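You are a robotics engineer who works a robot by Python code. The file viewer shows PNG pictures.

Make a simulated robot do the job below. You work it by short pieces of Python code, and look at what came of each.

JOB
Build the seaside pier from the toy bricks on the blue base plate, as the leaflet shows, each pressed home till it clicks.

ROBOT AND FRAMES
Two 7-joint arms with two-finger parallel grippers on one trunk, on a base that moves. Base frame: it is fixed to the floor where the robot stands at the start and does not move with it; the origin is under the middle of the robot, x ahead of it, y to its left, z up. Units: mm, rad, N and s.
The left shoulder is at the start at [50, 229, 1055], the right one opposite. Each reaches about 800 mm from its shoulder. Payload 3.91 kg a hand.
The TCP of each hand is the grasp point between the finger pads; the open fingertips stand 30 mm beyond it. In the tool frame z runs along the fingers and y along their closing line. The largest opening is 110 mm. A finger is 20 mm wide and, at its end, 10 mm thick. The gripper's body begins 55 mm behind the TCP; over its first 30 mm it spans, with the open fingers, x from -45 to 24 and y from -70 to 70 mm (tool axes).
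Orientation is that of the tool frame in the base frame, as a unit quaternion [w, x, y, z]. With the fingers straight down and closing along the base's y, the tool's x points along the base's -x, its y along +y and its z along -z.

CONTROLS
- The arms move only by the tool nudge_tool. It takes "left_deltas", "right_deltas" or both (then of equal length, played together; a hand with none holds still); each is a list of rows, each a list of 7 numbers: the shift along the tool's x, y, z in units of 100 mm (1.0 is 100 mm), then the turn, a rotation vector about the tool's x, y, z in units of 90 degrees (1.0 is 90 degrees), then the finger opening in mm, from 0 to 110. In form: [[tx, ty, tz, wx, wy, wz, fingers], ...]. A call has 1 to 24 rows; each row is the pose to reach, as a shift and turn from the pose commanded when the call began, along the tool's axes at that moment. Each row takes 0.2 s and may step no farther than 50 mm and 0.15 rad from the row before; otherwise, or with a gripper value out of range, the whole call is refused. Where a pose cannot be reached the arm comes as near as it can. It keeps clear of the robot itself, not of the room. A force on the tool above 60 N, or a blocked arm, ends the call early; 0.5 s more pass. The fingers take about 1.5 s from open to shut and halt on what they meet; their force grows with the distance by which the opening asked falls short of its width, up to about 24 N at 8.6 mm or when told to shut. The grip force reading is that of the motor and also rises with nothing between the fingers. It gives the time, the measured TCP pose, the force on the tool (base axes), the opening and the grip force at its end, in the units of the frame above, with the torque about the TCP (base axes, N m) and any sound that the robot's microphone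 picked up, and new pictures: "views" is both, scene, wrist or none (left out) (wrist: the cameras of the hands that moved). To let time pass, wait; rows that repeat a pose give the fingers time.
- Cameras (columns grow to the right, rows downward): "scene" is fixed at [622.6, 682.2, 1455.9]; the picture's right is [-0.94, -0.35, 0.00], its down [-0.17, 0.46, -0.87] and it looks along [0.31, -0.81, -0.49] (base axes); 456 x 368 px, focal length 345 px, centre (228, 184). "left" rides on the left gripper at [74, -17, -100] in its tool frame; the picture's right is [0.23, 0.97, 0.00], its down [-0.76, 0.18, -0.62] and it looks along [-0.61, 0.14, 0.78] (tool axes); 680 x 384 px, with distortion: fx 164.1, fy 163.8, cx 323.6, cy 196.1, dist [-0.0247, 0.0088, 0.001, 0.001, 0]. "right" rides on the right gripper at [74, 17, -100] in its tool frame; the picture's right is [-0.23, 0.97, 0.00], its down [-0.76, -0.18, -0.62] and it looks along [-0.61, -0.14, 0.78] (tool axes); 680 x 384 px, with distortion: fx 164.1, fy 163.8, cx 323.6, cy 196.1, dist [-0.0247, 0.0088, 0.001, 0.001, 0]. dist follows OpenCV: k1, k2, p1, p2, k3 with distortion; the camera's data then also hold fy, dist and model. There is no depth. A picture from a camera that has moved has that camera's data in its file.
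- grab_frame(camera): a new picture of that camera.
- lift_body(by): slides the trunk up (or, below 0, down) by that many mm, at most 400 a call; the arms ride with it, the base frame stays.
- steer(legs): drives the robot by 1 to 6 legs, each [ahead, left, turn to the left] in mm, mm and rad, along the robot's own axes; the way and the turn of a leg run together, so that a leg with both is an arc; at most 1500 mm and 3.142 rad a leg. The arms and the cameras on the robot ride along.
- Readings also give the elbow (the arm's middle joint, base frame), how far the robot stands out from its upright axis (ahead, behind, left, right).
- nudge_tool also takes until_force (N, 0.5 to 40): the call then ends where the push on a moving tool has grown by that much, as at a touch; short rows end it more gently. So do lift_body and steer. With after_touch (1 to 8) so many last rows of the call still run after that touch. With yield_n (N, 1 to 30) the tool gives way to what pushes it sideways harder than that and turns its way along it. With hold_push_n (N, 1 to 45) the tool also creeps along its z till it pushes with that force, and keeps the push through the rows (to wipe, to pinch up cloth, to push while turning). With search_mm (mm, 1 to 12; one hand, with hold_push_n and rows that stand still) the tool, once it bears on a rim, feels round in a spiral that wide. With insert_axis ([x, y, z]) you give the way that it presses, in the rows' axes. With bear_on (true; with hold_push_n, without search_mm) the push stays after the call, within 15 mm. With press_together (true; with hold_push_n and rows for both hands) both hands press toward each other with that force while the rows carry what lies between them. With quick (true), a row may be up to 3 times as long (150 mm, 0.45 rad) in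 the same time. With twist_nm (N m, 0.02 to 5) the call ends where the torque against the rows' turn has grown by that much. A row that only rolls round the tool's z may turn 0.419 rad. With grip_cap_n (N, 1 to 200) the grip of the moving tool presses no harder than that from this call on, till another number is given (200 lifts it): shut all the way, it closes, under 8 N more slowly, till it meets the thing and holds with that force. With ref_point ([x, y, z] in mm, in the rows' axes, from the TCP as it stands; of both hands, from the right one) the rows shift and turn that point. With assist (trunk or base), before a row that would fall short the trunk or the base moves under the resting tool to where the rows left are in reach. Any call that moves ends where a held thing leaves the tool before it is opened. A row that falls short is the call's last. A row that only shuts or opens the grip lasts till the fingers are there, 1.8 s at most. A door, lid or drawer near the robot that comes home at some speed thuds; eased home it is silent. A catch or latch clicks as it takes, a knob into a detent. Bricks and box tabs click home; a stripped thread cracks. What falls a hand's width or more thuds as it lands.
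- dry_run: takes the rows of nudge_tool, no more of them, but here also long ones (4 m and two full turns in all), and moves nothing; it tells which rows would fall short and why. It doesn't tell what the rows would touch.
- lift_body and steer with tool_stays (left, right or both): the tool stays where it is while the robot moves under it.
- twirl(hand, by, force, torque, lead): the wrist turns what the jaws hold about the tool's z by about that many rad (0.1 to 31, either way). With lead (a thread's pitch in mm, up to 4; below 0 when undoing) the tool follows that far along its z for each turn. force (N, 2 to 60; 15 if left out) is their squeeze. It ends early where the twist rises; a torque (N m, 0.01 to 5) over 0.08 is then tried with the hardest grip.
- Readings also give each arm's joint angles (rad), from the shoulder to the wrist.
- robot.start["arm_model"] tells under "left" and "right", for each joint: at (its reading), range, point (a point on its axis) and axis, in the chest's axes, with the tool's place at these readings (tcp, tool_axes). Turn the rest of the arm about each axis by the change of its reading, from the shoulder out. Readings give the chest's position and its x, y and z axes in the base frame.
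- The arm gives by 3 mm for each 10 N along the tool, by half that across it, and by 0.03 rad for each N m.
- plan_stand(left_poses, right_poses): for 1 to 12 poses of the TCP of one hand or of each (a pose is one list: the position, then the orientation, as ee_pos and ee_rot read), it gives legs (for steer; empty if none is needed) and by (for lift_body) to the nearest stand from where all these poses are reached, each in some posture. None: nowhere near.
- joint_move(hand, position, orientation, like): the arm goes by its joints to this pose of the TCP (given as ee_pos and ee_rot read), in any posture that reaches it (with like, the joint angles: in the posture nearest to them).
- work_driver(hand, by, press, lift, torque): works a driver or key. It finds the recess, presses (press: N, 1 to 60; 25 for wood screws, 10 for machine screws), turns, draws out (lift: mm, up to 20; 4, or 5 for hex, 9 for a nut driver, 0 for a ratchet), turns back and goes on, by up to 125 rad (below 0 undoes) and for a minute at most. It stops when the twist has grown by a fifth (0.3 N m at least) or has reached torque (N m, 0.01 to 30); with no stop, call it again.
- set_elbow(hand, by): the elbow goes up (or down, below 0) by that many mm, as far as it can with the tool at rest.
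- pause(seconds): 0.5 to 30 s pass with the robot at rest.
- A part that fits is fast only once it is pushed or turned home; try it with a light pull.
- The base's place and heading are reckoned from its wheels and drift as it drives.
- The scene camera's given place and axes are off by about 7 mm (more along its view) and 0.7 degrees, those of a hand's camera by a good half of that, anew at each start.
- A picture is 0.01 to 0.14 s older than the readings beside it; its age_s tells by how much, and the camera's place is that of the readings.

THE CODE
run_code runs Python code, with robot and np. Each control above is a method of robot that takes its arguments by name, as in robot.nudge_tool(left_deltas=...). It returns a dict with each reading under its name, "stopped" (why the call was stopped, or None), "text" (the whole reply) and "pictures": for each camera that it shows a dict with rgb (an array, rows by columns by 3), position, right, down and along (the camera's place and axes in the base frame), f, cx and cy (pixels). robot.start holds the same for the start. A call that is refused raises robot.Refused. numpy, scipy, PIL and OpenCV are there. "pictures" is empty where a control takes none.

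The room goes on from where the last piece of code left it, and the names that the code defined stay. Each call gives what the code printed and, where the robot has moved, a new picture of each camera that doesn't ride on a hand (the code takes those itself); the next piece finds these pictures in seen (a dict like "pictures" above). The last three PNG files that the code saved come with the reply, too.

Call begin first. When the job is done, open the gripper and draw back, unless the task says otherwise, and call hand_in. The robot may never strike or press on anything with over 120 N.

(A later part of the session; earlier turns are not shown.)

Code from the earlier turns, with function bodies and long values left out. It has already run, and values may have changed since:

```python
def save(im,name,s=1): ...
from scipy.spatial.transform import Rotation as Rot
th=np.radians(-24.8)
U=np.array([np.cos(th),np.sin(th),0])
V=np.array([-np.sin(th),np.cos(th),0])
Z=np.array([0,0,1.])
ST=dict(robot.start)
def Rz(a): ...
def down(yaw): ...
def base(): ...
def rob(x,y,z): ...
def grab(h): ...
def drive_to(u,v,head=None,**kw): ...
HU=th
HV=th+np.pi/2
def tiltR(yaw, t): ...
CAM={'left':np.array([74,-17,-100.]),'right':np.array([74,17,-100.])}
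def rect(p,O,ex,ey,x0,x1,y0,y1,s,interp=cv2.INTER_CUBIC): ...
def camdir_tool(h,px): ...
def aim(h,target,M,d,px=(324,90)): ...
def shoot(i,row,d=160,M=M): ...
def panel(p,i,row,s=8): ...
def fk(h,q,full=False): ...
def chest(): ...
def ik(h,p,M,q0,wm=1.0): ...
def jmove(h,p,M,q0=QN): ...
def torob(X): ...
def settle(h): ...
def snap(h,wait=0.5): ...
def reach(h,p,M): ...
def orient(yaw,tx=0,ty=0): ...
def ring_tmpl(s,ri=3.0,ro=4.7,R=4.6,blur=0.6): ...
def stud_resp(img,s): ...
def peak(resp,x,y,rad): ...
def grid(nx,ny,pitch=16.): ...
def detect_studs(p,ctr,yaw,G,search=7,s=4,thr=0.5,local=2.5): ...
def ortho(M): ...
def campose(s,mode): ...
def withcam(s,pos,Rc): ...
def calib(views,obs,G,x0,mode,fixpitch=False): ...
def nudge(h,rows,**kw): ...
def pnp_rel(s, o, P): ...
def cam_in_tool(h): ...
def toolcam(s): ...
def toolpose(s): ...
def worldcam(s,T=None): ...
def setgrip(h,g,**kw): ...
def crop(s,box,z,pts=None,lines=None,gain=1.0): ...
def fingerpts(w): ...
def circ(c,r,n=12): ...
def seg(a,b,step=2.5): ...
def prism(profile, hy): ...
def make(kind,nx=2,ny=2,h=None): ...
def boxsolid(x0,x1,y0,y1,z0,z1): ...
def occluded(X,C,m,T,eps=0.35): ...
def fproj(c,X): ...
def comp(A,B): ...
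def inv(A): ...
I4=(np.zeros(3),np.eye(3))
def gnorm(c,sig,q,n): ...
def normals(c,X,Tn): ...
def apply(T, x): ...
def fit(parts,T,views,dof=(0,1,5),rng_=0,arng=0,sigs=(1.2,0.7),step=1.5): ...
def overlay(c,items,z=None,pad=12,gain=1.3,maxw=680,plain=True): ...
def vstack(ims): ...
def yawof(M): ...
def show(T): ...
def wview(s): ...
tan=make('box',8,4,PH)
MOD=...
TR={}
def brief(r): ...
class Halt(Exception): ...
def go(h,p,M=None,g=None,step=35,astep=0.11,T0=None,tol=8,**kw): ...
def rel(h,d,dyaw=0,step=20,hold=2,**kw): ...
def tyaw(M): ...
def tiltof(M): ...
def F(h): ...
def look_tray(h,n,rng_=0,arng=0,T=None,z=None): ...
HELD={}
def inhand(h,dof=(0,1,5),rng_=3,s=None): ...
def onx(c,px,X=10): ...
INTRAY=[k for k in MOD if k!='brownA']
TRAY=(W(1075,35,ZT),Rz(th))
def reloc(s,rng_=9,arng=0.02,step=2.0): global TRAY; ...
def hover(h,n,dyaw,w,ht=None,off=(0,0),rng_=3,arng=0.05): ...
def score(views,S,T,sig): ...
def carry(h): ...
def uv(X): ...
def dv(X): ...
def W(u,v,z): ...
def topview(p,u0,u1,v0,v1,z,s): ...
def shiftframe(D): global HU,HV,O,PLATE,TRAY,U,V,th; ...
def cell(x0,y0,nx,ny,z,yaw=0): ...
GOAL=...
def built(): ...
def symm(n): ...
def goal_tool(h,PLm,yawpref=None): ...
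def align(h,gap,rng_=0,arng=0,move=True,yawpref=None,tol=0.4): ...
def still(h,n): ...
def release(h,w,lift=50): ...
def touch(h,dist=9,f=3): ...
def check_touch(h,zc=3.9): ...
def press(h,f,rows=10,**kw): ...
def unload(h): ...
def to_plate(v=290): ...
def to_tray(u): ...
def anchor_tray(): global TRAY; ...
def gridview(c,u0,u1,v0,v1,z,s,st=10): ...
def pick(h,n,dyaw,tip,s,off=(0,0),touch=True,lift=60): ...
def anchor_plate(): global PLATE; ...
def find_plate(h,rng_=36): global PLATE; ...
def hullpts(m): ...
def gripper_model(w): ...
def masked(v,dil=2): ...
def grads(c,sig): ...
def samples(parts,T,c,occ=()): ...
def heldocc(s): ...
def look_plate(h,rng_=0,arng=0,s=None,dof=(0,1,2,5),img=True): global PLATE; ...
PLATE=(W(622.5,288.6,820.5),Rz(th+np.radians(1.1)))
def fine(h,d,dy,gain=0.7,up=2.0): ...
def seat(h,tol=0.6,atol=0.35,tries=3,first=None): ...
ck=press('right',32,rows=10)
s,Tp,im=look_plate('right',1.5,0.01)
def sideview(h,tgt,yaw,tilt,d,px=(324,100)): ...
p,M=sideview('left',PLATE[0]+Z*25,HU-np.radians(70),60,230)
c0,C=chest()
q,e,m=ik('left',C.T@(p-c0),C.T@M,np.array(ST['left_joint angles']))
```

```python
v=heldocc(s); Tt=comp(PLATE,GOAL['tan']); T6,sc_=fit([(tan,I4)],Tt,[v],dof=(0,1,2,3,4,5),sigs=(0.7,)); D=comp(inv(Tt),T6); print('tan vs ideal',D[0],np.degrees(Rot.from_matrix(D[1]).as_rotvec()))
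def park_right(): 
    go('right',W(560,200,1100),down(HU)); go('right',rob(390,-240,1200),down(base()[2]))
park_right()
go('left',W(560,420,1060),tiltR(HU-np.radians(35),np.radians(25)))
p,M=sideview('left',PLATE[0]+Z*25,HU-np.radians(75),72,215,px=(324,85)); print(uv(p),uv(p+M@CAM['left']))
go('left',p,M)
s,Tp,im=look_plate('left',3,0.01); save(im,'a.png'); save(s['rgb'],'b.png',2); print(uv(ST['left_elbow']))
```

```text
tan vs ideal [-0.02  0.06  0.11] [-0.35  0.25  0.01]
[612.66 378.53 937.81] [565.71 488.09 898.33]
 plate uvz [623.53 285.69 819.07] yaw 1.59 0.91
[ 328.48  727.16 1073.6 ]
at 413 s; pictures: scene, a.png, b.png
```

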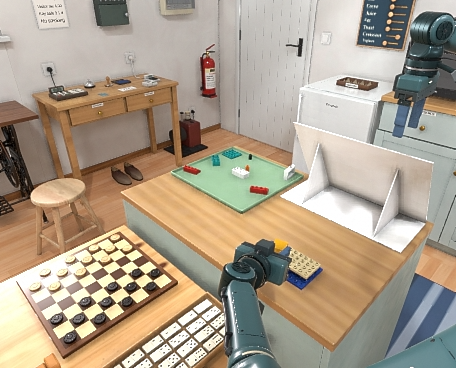

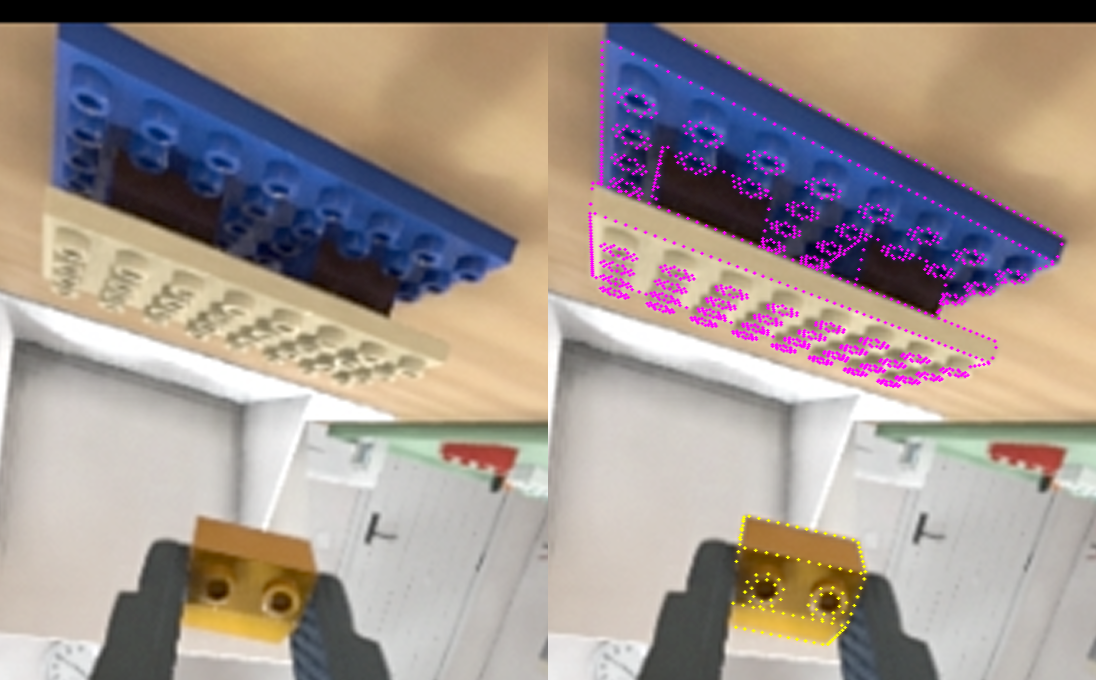

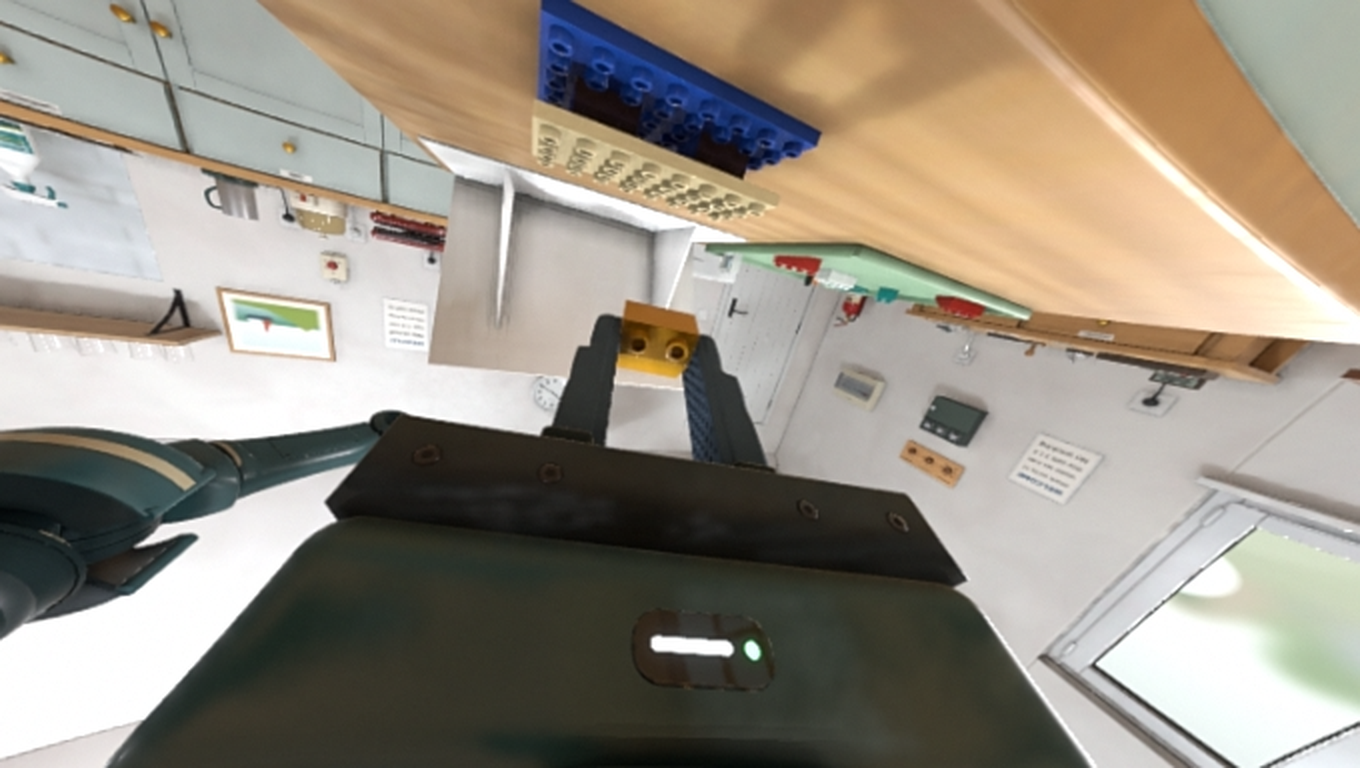

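```python
go('left',W(580,400,1040),tiltR(HU-np.radians(35),np.radians(25)))
go('left',PLATE[0]+U*30+V*16+Z*150,down(HU))
T2,_=inhand('left',dof=(0,1),rng_=0); HELD['left']=('yellow',T2)
align('left',20,3,0.02); align('left',3); align('left',2)
touch('left'); d,dy,im=seat('left'); save(im,'a.png'); print(ST['left_joint angles'])
```

```text
in hand yellow [-0.44 -0.05 37.  ] rot [180.   0.   0.] 1.05 w 30.9
 plate uvz [622.9  287.1  820.05] yaw 1.23 1.26
  to goal: du dv dz [  1.47   1.78 -78.04] dyaw 1.46 tilt [0.05 0.02] F [-0.3 -0.7 -0.3]
 plate uvz [622.88 287.43 819.64] yaw 1.02 1.29
  to goal: du dv dz [ -0.94  -0.42 -23.79] dyaw -0.19 tilt [-0.11  0.01] F [ 0.7  0.  -0.8]
 plate uvz [623.23 287.97 819.85] yaw 1.01 1.33
  to goal: du dv dz [-0.2   0.24 -7.23] dyaw -0.20 tilt [-0.11 -0.02] F [0.5 0.4 0.9]
  >> ["stopped in row 7 (left hand): the force on the tool changed by as much as was asked; the commanded pose now lies on the row's line, as far along as the tool got"]
 plate uvz [622.86 287.84 820.  ] yaw 1.02 1.35
  at touch [ 0.62  1.07 -4.18] F [ 0.8 -0.5  0.7] tq [-0.01, 0.0, 0.02]
 in hand yellow [-0.43  0.07 37.28] rot [180.   0.   0.] 1.07 w 30.9
  refined [ 0.63  0.95 -3.9 ] dyaw -0.23 tilt [-0.12  0.01]
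  >> ["stopped in row 6 (left hand): the force on the tool changed by as much as was asked; the commanded pose now lies on the row's line, as far along as the tool got"]
 plate uvz [622.52 288.31 819.35] yaw 0.95 1.23
  at touch [-0.12 -0.2  -2.93] F [0.6 0.1 1.5] tq [-0.02, -0.03, 0.01]
 in hand yellow [ 0.13 -0.18 36.31] rot [180.   0.   0.] 0.95 w 30.9
  refined [ 0.43  0.05 -3.9 ] dyaw 0.22 tilt [-0.09  0.01]
[1.354, 0.058, -1.789, 0.963, 1.52, -1.262, 0.948]
at 426 s; pictures: scene, a.png
```

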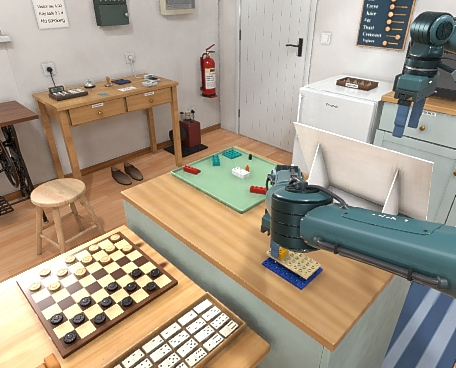

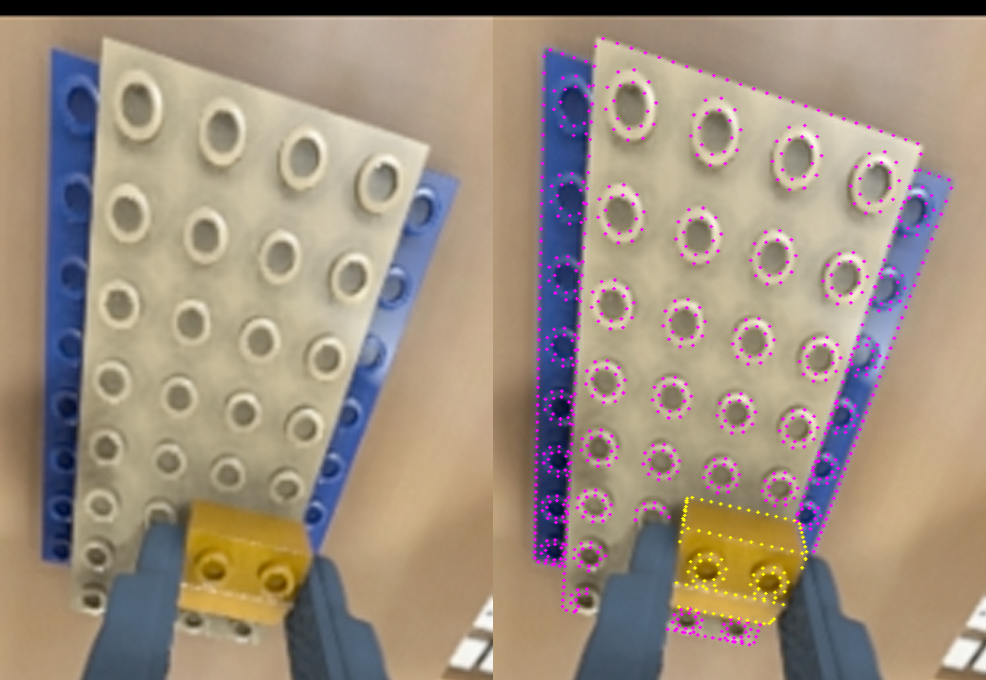

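```python
ck=press('left',20,rows=10); print(ck)
im=align('left',0,move=False); save(im,'a.png')
```

```text
>> ['heard: click']
  pressed 20 dz -3.4 F [-1.3  4.6 19.6] mean [-1.36, 3.55, 16.39] tq [0.13, 0.19, 0.04] w 30.9
True
 plate uvz [623.28 287.19 819.64] yaw 0.92 1.31
  to goal: du dv dz [ 0.4   0.06 -0.49] dyaw 0.19 tilt [-0.14 -0.03] F [-1.3  4.6 19.6]
at 429 s; pictures: scene, a.png
```

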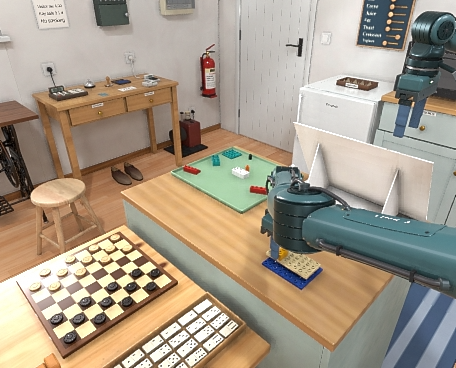

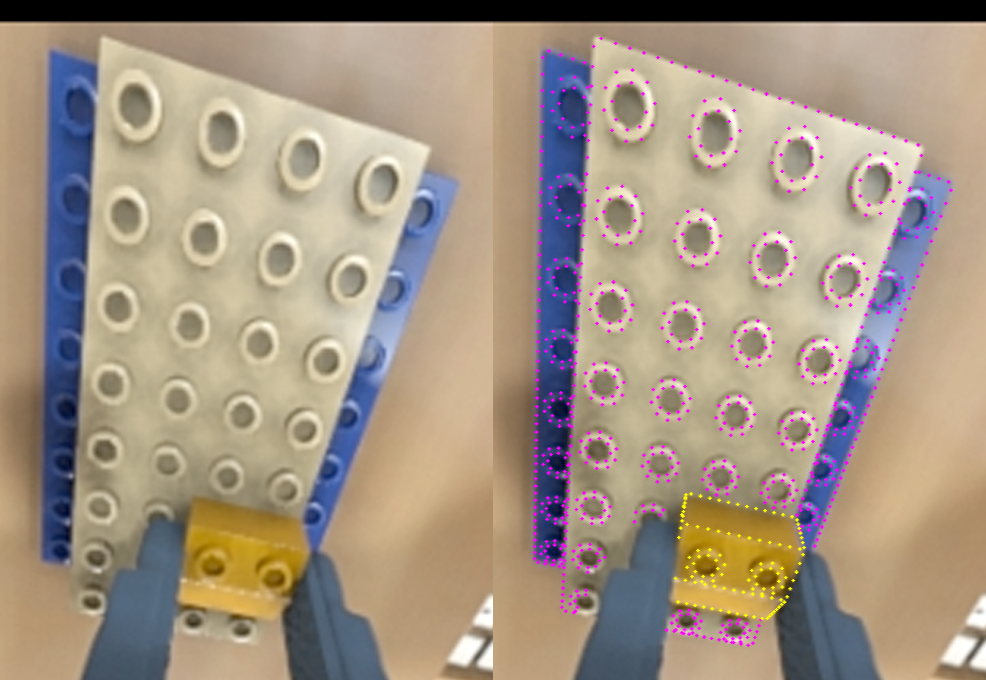

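```python
unload('left'); release('left',42)
go('left',PLATE[0]+U*20+Z*150,down(HU))
s,Tp,im=look_plate('left',1.5,0.01); save(im,'a.png'); PLATE_TAB=(uv(PLATE[0]),yawof(PLATE[1])-th)
carry('left')
def reloc(s,rng_=9,arng=0.02,step=2.0):
    global TRAY
    parts=[(MOD[k],comp(inv(TRAY),TR[k])) for k in INTRAY]; v=heldocc(s)
    T,sc_=fit(parts,TRAY,[v],rng_=rng_,arng=arng,step=step,sigs=(1.5,0.8))
    D=comp(T,inv(TRAY))
    for k in INTRAY: TR[k]=comp(D,TR[k])
    print(' reloc',dv(T[0]-TRAY[0]),np.round(np.degrees(yawof(D[1])),2),round(sc_,2)); TRAY=T; anchor_tray()
    return overlay(v[0],[(parts,T,v[1])],maxw=700,plain=False)
to_tray(1100)
setgrip('right',110)
go('right',W(1120,-60,1100),down(HV))
s=snap('right'); im=reloc(s,36,0.05,step=3.5); save(im,'b.png')
```

```text
unloaded [-0.5  0.2  2.6]
 plate uvz [622.61 287.97 820.34] yaw 0.99 1.25
base [ 60.85 293.14] 0.2766373084660662 [439.0, 295.0, 541.0, 540.0]
base [  41.73 -630.84] 92.63743388355478 [438.0, 295.0, 541.0, 540.0]
base [1120.74 -623.55] 90.80396893913614 [438.0, 295.0, 540.0, 541.0]
base [1098.77 -539.84] 90.17371536449222 [438.0, 295.0, 541.0, 540.0]
 reloc [-14.65   4.66   0.  ] 1.73 1.0
 base now [1095.99 -545.22] 88.4
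at 468 s; pictures: scene, a.png, b.png
```

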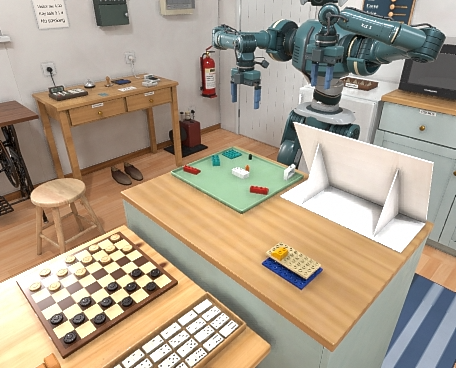

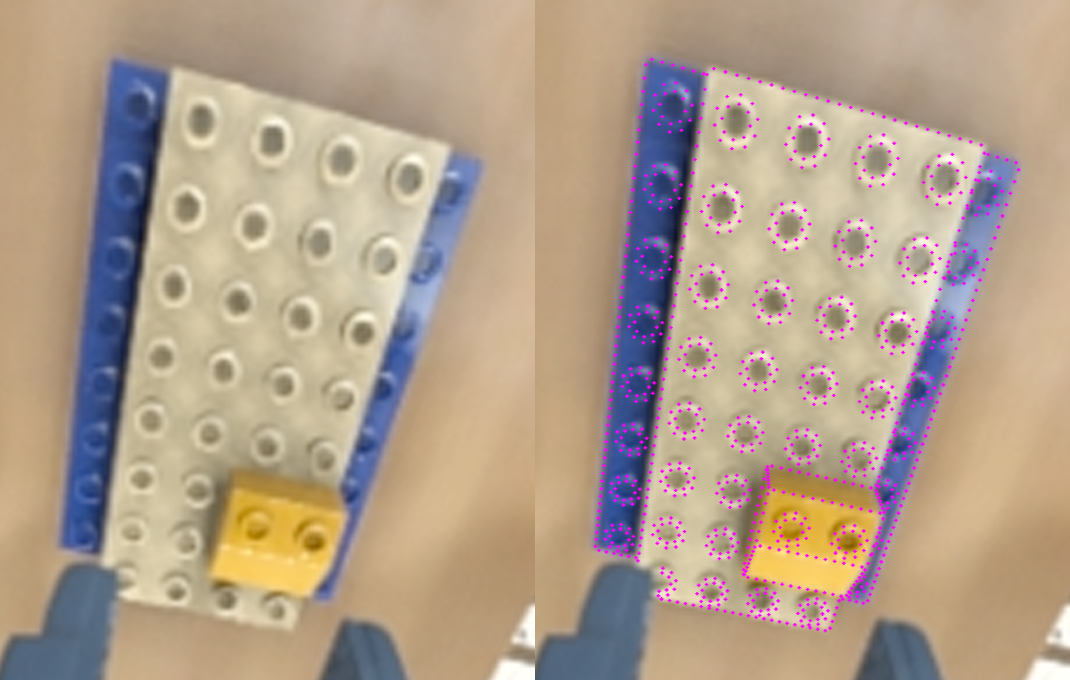

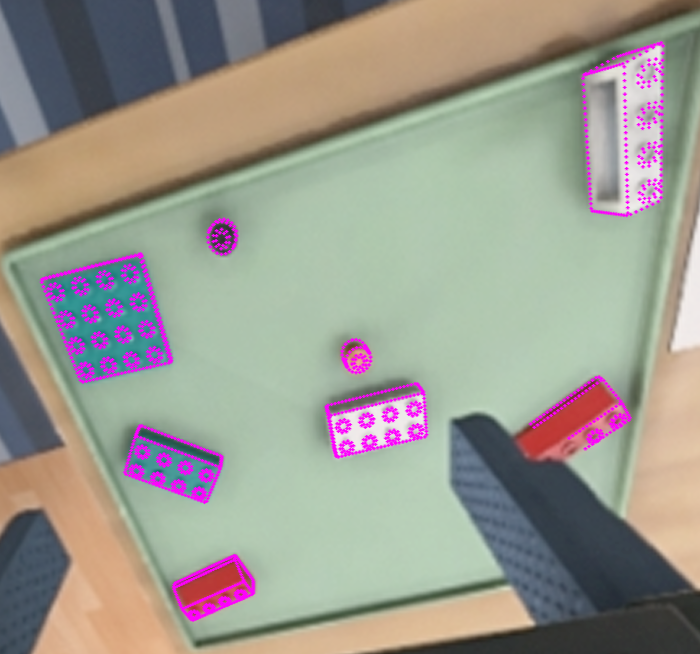

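```python
drive_to(1060,-494,HV)
s,T,im=hover('right','teal',np.pi,44,ht=70,rng_=7.5)
ims=pick('right','teal',np.pi,8,s); i1=ims[-1]
carry('right')
drive_to(1270,-494,HV)
go('left',W(1080,-20,1100),down(HV-np.radians(45)))
s,T,im=hover('left','white',0,42,ht=70,rng_=9)
ims=pick('left','white',0,8,s); save(vstack([i1,ims[1],ims[-1]]),'a.png')
```

```text
base [1058.74 -491.74] 90.51090414728264 [522.0, 295.0, 542.0, 354.0]
 see teal uvz [1208.2    22.93  825.7 ] yaw -36.98 0.94
 see teal uvz [1208.4    21.76  825.7 ] yaw -36.74 0.94
  corr [-0.   -1.27  0.  ] [-0.25 -0.09]
 see teal uvz [1208.53   21.94  825.7 ] yaw -36.67 0.92
  corr [-0.6  -0.98  0.  ] [-0.22 -0.13]
  >> ["stopped in row 7 (right hand): the force on the tool changed by as much as was asked; the commanded pose now lies on the row's line, as far along as the tool got"]
  floor at 825.2544221504438 [-0.2  0.5  0.7]
  grip 30.5 24.0 [ 0.2 -0.1  0.4] tilt [0.15 0.21]
 in hand teal [-0.98 -0.19 38.  ] rot [-0.  0.  0.] 1.21 w 30.5
base [1268.27 -498.1 ] 89.76605901361256 [442.0, 295.0, 540.0, 537.0]
 see white uvz [1059.8    21.96  825.7 ] yaw 0.29 1.76
 see white uvz [1057.89   22.23  825.7 ] yaw 0.16 1.66
  corr [ 1.25 -0.27  0.  ] [-0.02 -0.08]
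 see white uvz [1059.45   22.27  825.7 ] yaw 0.32 1.54
  corr [-0.45  0.    0.  ] [ 0.04 -0.06]
  >> ["stopped in row 8 (left hand): the force on the tool changed by as much as was asked; the commanded pose now lies on the row's line, as far along as the tool got"]
  floor at 824.8001527538221 [ 0.2  0.4 -0.3]
  grip 30.6 24.5 [-0.7  0.  -1.3] tilt [0. 0.]
 in hand white [ 0.7  -0.24 38.  ] rot [180.   0.   0.] 1.44 w 30.6
at 500 s; pictures: scene, a.png
```

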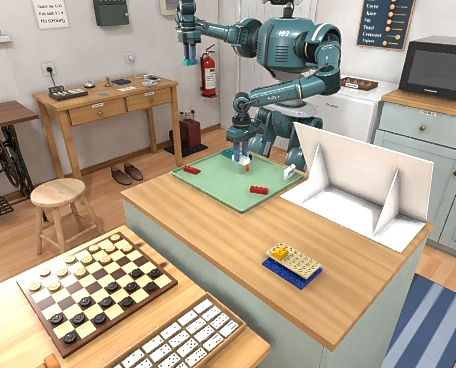

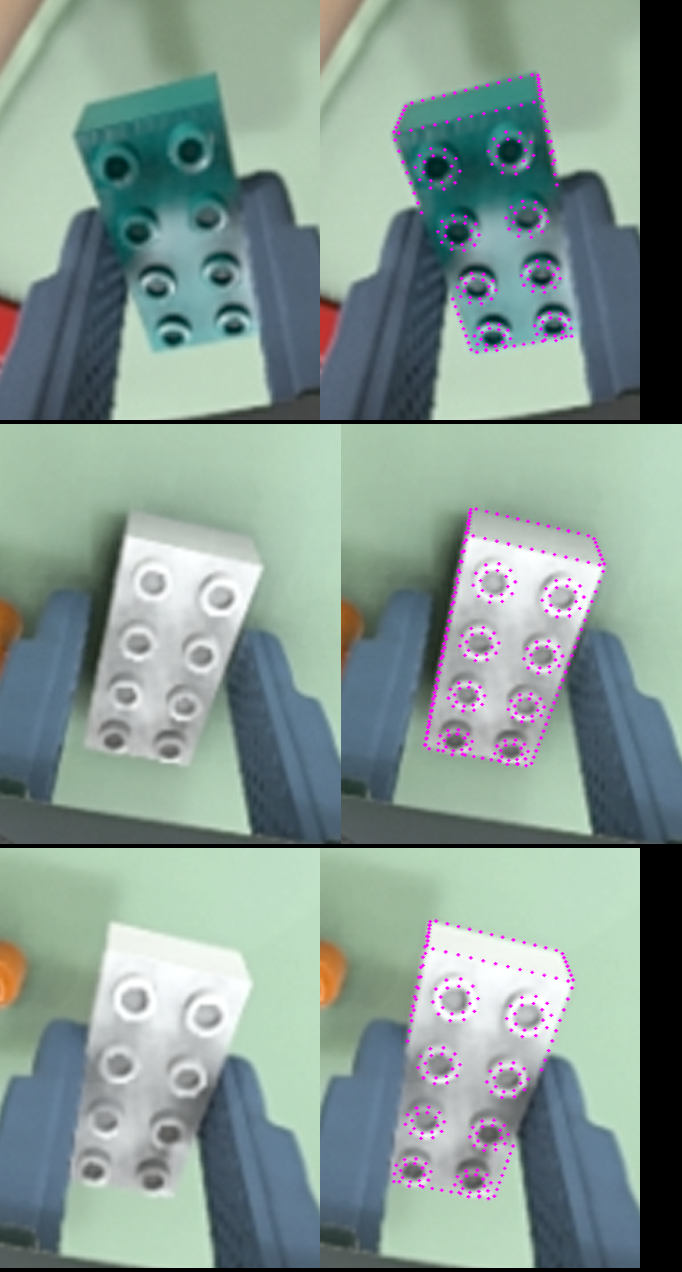

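```python
carry('left')
to_plate()
go('right',W(570,210,1100),down(HU))
im=find_plate('right'); save(im,'a.png')
drive_to(110,290,HU)
go('right',PLATE[0]+U*10-V*40+Z*160,down(HU))
T2,_=inhand('right',dof=(0,1),rng_=0); HELD['right']=('teal',T2)
align('right',35,7.5,0.02); align('right',4,1.5); align('right',2)
touch('right'); d,dy,im=seat('right'); save(im,'b.png'); print(uv(ST['right_elbow']))
```

```text
base [1270.5  -616.99] 89.53687589556024 [441.0, 295.0, 542.0, 538.0]
base [  79.05 -622.92] 2.0462205790835326 [442.0, 295.0, 541.0, 538.0]
base [ 66.79 280.32] 0.7284176502826412 [442.0, 295.0, 542.0, 537.0]
 found [-22.38   7.77   0.  ] 2.65 0.98
 base now [ 89.03 297.24] -1.9
base [110.13 287.71] 0.1973618959467878 [549.0, 295.0, 542.0, 390.0]
 in hand teal [-0.99 -0.1  38.  ] rot [-0.  0.  0.] 1.05 w 30.5
 plate uvz [622.3  291.46 820.64] yaw 1.20 1.2
  to goal: du dv dz [-41.13  57.44 -90.71] dyaw 0.89 tilt [0.23 0.08] F [ 1.   0.4 -0.3]
 plate uvz [623.02 290.63 821.92] yaw 1.26 1.1
  to goal: du dv dz [ -0.98  -0.92 -38.72] dyaw 0.47 tilt [0.13 0.03] F [-0.3 -0.5 -0.3]
 plate uvz [624.18 291.01 821.58] yaw 1.44 1.01
  to goal: du dv dz [-0.17  0.37 -8.66] dyaw 0.08 tilt [ 0.06 -0.16] F [-0.3 -0.5  0.2]
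  >> ["stopped in row 6 (right hand): the force on the tool changed by as much as was asked; the commanded pose now lies on the row's line, as far along as the tool got"]
 plate uvz [623.42 291.55 821.98] yaw 1.42 1.02
  at touch [ 0.84  0.53 -2.63] F [0.4 1.7 0.5] tq [-0.02, -0.01, 0.02]
 in hand teal [-0.29  0.62 36.73] rot [-0.  0.  0.] 0.73 w 30.5
  refined [ 1.56 -0.16 -3.9 ] dyaw -0.00 tilt [-0.36  0.27]
  >> ["stopped in row 6 (right hand): the force on the tool changed by as much as was asked; the commanded pose now lies on the row's line, as far along as the tool got"]
 plate uvz [623.39 291.7  822.36] yaw 1.46 1.03
  at touch [-0.09  0.15 -3.3 ] F [0.9 0.2 0.8] tq [0.01, 0.06, 0.05]
 in hand teal [ 0.13  0.93 36.13] rot [-0.  0.  0.] 0.74 w 30.5
  refined [ 0.34 -0.15 -3.9 ] dyaw -0.33 tilt [ 0.04 -0.12]
[ 462.87   48.37 1170.3 ]
at 544 s; pictures: scene, a.png, b.png
```

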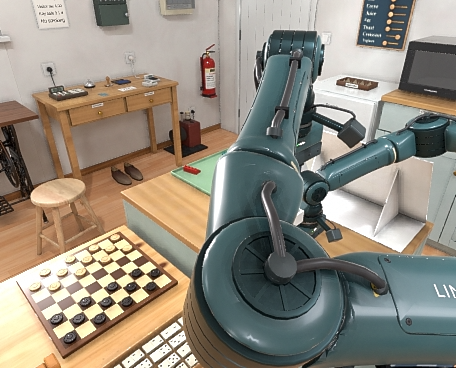

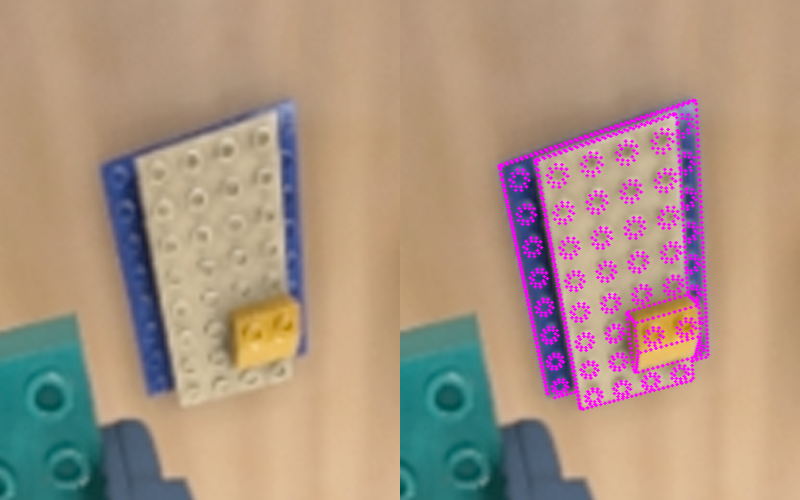

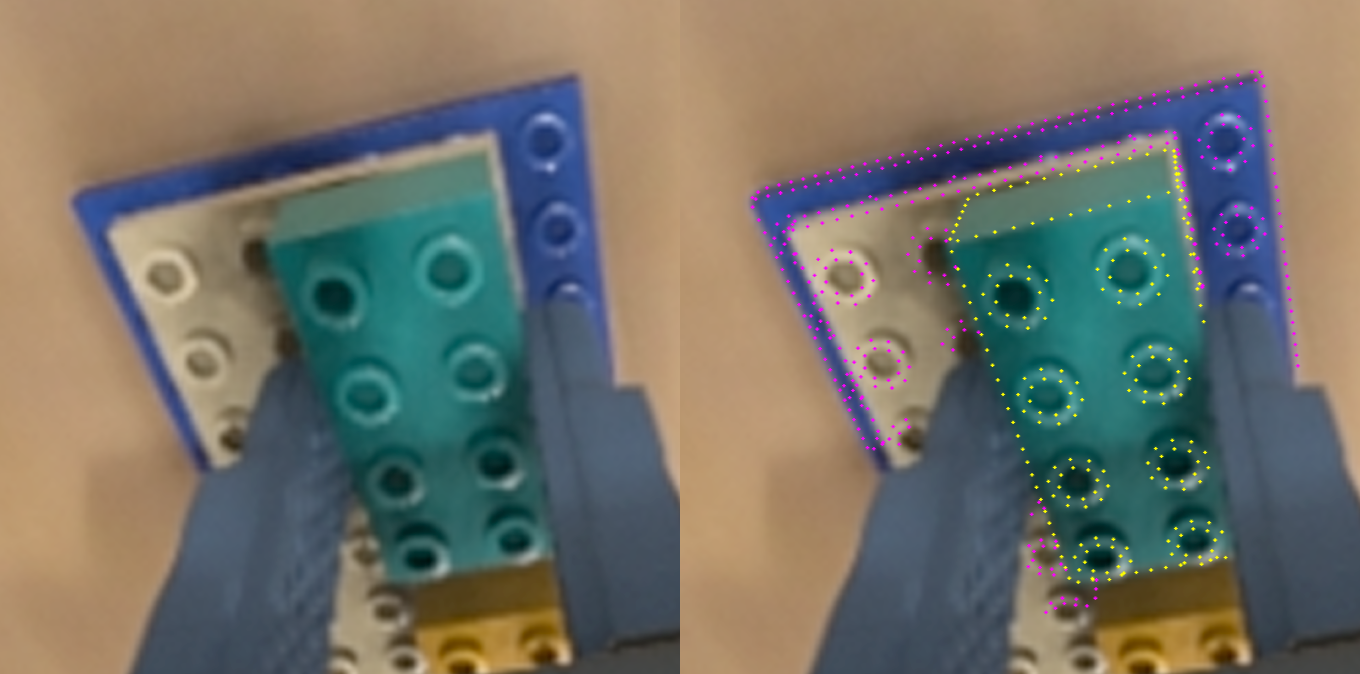

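```python
HELD['right']=('teal',(np.array([-0.7,0.0,37.4]),HELD['right'][1][1]))
def check_touch(h):
    s,Tp,im=look_plate(h); Tg=goal_tool(h,PLATE); d=Tg[0]-Tp[0]; dy=(tyaw(Tg[1])-tyaw(Tp[1])+np.pi)%(2*np.pi)-np.pi
    print('  at touch',dv(d),'dyaw %.2f'%np.degrees(dy),'tilt',tiltof(Tp[1]),'F',F(h))
    return d,dy,im
check_touch('right')
ck=press('right',22,rows=8); check_touch('right')
if not ck: ck=press('right',32,rows=10)
d,dy,im=check_touch('right'); save(im,'a.png'); print(ck)
```

```text
plate uvz [623.39 291.69 822.35] yaw 1.45 0.96
  at touch [-0.52  0.76 -2.63] dyaw -0.34 tilt [ 0.04 -0.12] F [0.9 0.2 0.8]
  pressed 22 dz -3.1 F [-2.9 -1.3 19.3] mean [-3.01, -1.92, 17.34] tq [-0.06, 0.14, -0.01] w 30.5
 plate uvz [623.39 290.56 822.26] yaw 2.25 0.97
  at touch [-0.8  -0.29 -0.2 ] dyaw 0.53 tilt [ 0.23 -0.08] F [-2.9 -1.3 19.3]
  >> ['heard: click']
  pressed 32 dz -2.8 F [-5.8 -2.6 31.7] mean [-4.64, -2.44, 29.97] tq [-0.19, 0.17, -0.05] w 30.5
 plate uvz [622.97 291.76 821.83] yaw 2.44 0.97
  at touch [-0.93 -0.45  2.69] dyaw 0.77 tilt [ 0.38 -0.21] F [-5.8 -2.6 31.7]
True
at 549 s; pictures: scene, a.png
```

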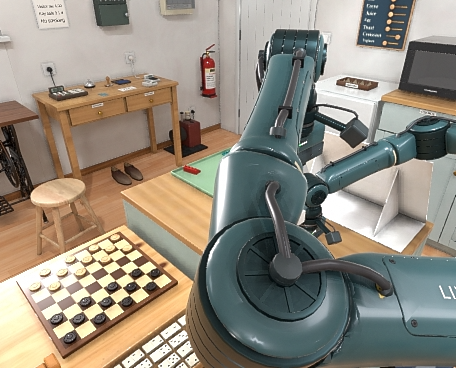

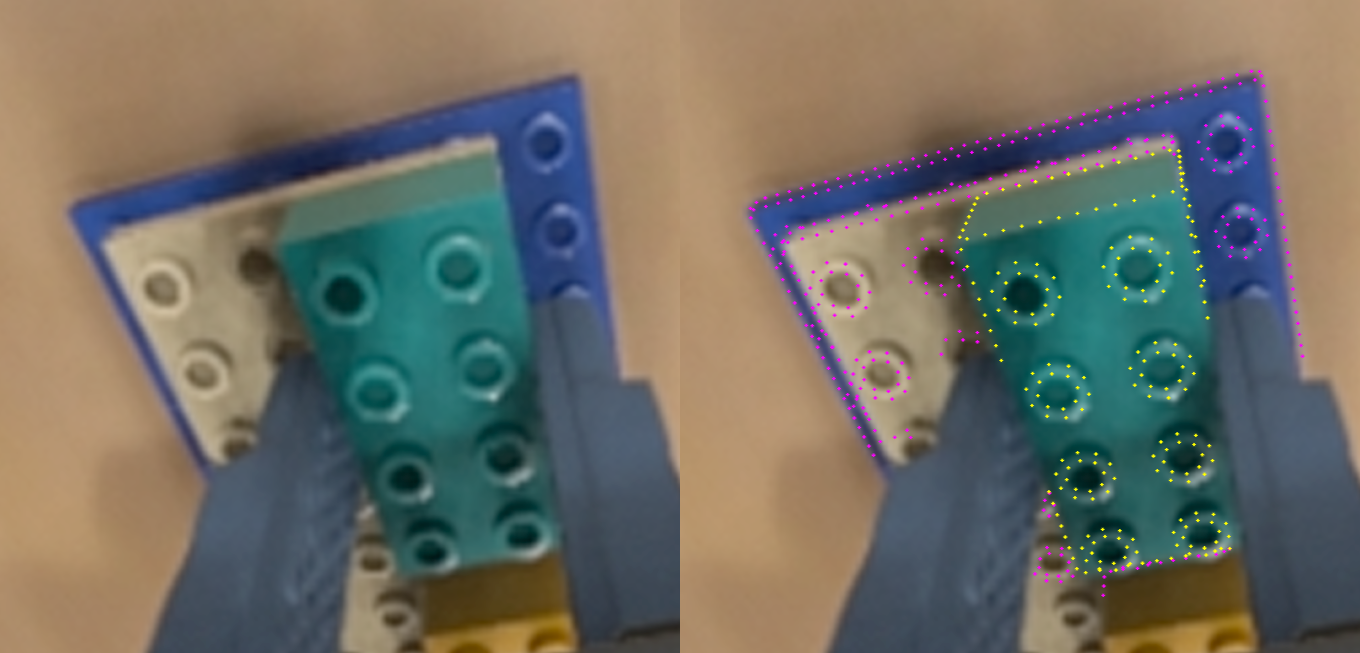

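```python
def check_touch(h,zc=None):
    s,Tp,im=look_plate(h); n,Th=HELD[h]; d=goal_tool(h,PLATE)[0]-Tp[0]; raw=dv(d)
    if zc is not None:
        c=cam_in_tool(h)[0]; mid=Th[0]+Th[1]@np.array([0,0,MOD[n]['h']*0.8]); r_=(mid-c)/(mid-c)[2]
        HELD[h]=(n,(Th[0]+r_*(-d[2]-zc),Th[1]))
    Tg=goal_tool(h,PLATE); d=Tg[0]-Tp[0]; dy=(tyaw(Tg[1])-tyaw(Tp[1])+np.pi)%(2*np.pi)-np.pi
    print('  at touch raw',raw,'->',dv(d),'dyaw %.2f'%np.degrees(dy),'tilt',tiltof(Tp[1]),'F',F(h))
    return d,dy,im
def seat(h,tol=0.65,atol=0.45,tries=3):
    d,dy,im=check_touch(h,4.1)
    for i in range(tries):
        if np.linalg.norm(d[:2])<tol and abs(np.degrees(dy))<atol: break
        fine(h,d,dy); d,dy,im=check_touch(h)
    return d,dy,im
unload('right'); release('right',42)
go('right',PLATE[0]+U*20+Z*160,down(HU))
s,Tp,im=look_plate('right',1.5,0.01); save(im,'a.png')
park_right()
go('left',W(570,380,1080),down(HU))
go('left',PLATE[0]+U*10+V*50+Z*170,down(HU))
T2,im=inhand('left',dof=(0,1),rng_=0); HELD['left']=('white',T2); save(im,'c.png')
align('left',30,3,0.02); align('left',4,1.5); align('left',2)
touch('left'); d,dy,im=seat('left'); save(im,'b.png')
```

```text
unloaded [0.6 0.5 2.2]
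 plate uvz [623.3  290.13 821.7 ] yaw 2.11 1.03
 in hand white [ 0.58 -0.26 38.  ] rot [180.   0.   0.] 1.54 w 30.6
 plate uvz [622.13 290.02 821.22] yaw 1.92 1.01
  to goal: du dv dz [-45.44 -35.57 -82.53] dyaw 1.89 tilt [0.07 0.04] F [-0.4 -0.1  0. ]
 plate uvz [622.19 290.44 820.17] yaw 2.53 0.97
  to goal: du dv dz [  0.67  -0.15 -34.51] dyaw 0.83 tilt [0.1 0.1] F [-0.1 -0.7 -0.1]
 plate uvz [621.43 290.41 819.16] yaw 2.25 1.03
  to goal: du dv dz [ 1.26  0.42 -8.74] dyaw -0.18 tilt [-0.15 -0.12] F [ 0.4 -0.3  0.3]
  >> ["stopped in row 5 (left hand): the force on the tool changed by as much as was asked; the commanded pose now lies on the row's line, as far along as the tool got"]
 plate uvz [622.19 290.3  819.38] yaw 1.54 0.97
  at touch raw [ 0.66 -0.35 -5.46] -> [-0.12 -0.57 -4.1 ] dyaw -0.78 tilt [-0.07 -0.15] F [-1.3 -0.2 -0.2]
  >> ["stopped in row 5 (left hand): the force on the tool changed by as much as was asked; the commanded pose now lies on the row's line, as far along as the tool got"]
 plate uvz [623.33 289.82 819.93] yaw 1.71 1.01
  at touch raw [-0.88  0.03 -4.38] -> [-0.88  0.03 -4.38] dyaw -0.26 tilt [-0.09 -0.13] F [-0.6 -0.2  0.4]
  >> ["stopped in row 5 (left hand): the force on the tool changed by as much as was asked; the commanded pose now lies on the row's line, as far along as the tool got"]
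 plate uvz [623.29 289.91 818.91] yaw 1.83 1.01
  at touch raw [-0.05 -0.57 -4.02] -> [-0.05 -0.57 -4.02] dyaw 0.21 tilt [0.08 0.02] F [-1.5 -0.2 -1.1]
at 576 s; pictures: scene, a.png, c.png, b.png
```

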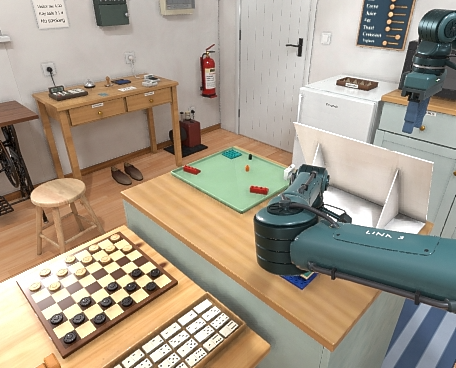

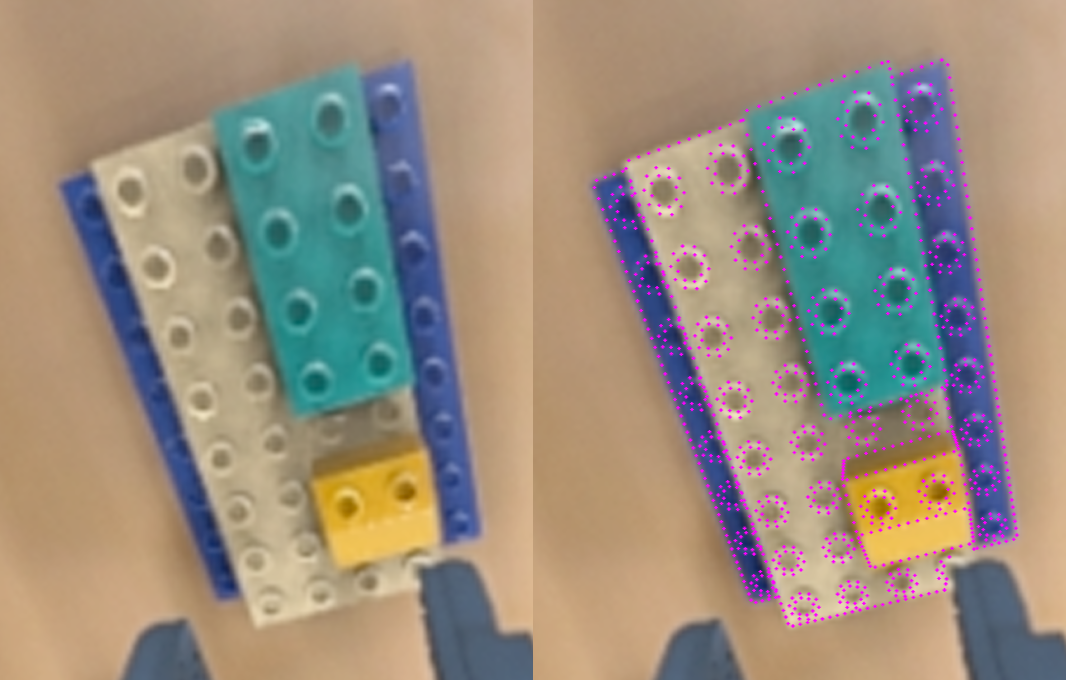

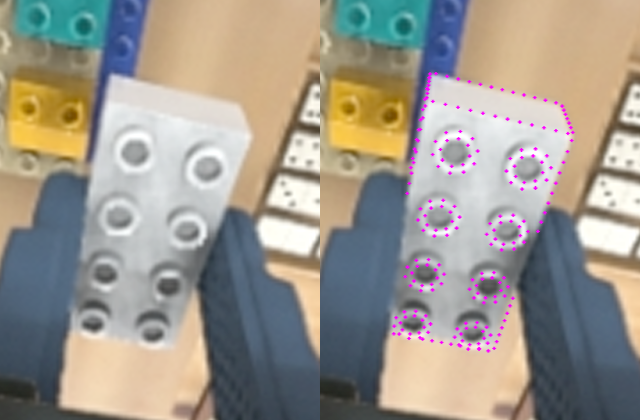

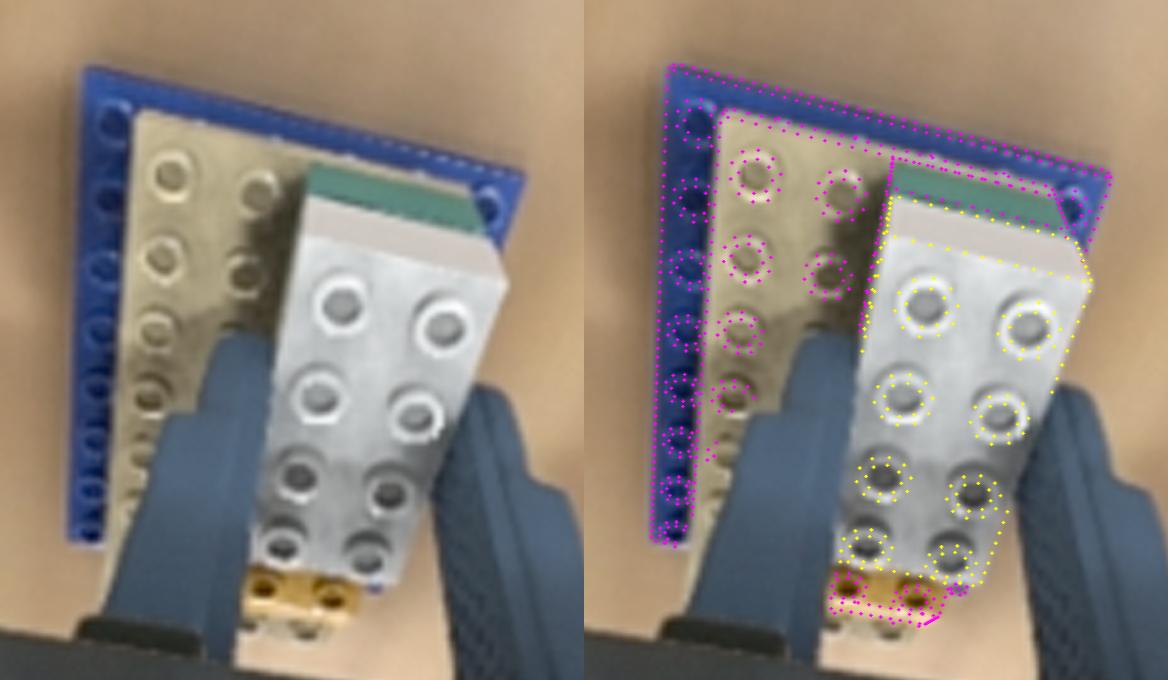

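```python
ck=press('left',20,rows=8); check_touch('left')
if not ck: ck=press('left',32,rows=10)
d,dy,im=check_touch('left'); save(im,'a.png'); print(ck)
```

```text
pressed 20 dz 0.0 F [-3.   3.3 20.3] mean [-1.85, 3.77, 16.68] tq [0.18, 0.1, 0.02] w 30.6
 plate uvz [622.79 290.04 819.59] yaw 1.85 1.03
  at touch raw [-0.04 -0.38 -3.11] -> [-0.04 -0.38 -3.11] dyaw 0.19 tilt [0.12 0.17] F [-3.   3.3 20.3]
  >> ['heard: click']
  pressed 32 dz -5.7 F [-4.   6.4 32.4] mean [-3.34, 6.66, 28.83] tq [0.15, 0.08, -0.01] w 30.6
 plate uvz [622.3  289.59 818.36] yaw 1.80 1.01
  at touch raw [-0.27 -0.4   1.61] -> [-0.27 -0.4   1.61] dyaw 0.16 tilt [0.47 0.13] F [-4.   6.4 32.4]
True
at 580 s; pictures: scene, a.png
```

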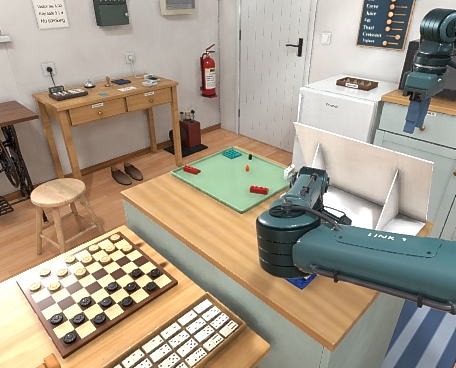

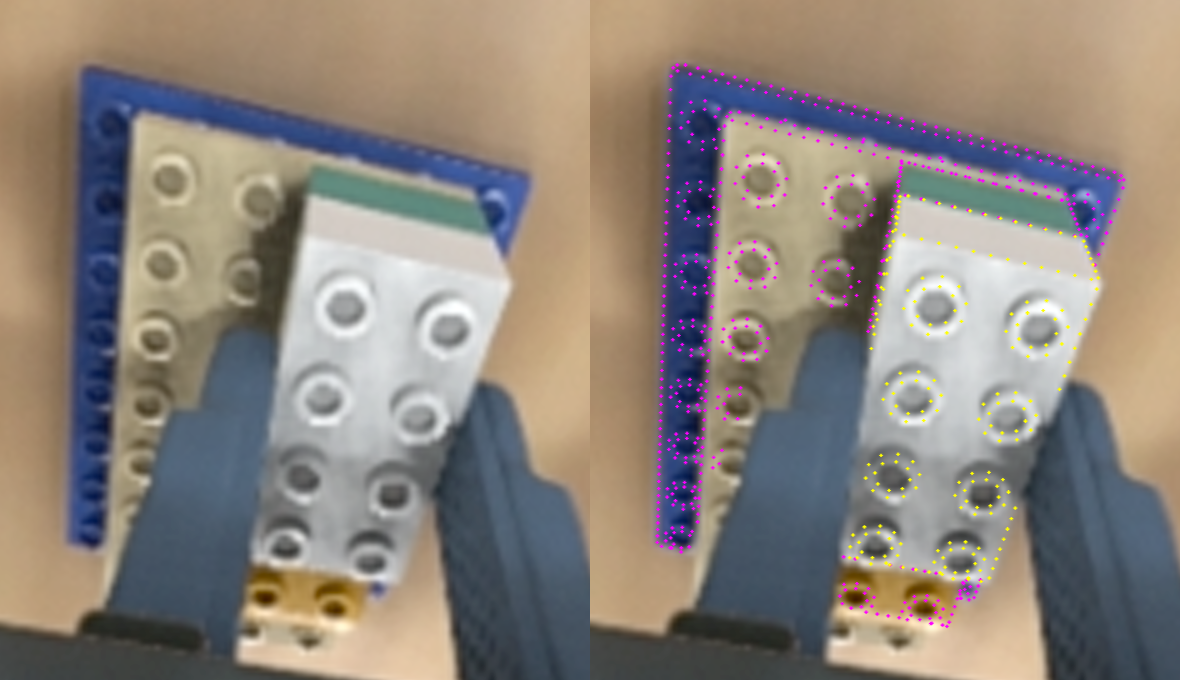

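```python
unload('left'); release('left',42)
go('left',PLATE[0]+U*20+Z*180,down(HU))
s,Tp,im=look_plate('left',1.5,0.01); save(im,'a.png'); PLATE_TAB=(uv(PLATE[0]),yawof(PLATE[1])-th)
carry('left')
to_tray(1000)
setgrip('right',110)
go('right',W(1120,-60,1100),down(HV))
s=snap('right'); im=reloc(s,36,0.05,step=3.5); save(im,'b.png')
drive_to(980,-500,HV)
go('right',W(1010,-60,1060),down(HV+np.radians(100))); sw1=snap('right'); reloc(sw1,6,0.02,1.5); save(sw1['rgb'],'c.png',2)
```

```text
unloaded [0.2 0.3 2. ]
 plate uvz [622.24 290.57 819.75] yaw 1.82 1.33
base [ 62.63 288.39] 0.025474557407540677 [435.0, 295.0, 542.0, 543.0]
base [  60.   -646.85] 90.78198930612994 [435.0, 295.0, 542.0, 543.0]
base [1019.74 -620.63] 90.78198930612994 [435.0, 295.0, 543.0, 543.0]
base [1001.29 -540.65] 90.09443995197296 [434.0, 295.0, 542.0, 543.0]
 reloc [-1.91 -6.53  0.  ] -0.06 1.03
 base now [1003.76 -534.01] 90.2
base [ 979.98 -498.78] 90.21344422442485 [524.0, 295.0, 543.0, 438.0]
 reloc [-0.66  2.29  0.  ] 0.03 1.16
 base now [ 980.3  -500.83] 90.2
at 624 s; pictures: scene, a.png, b.png, c.png
```

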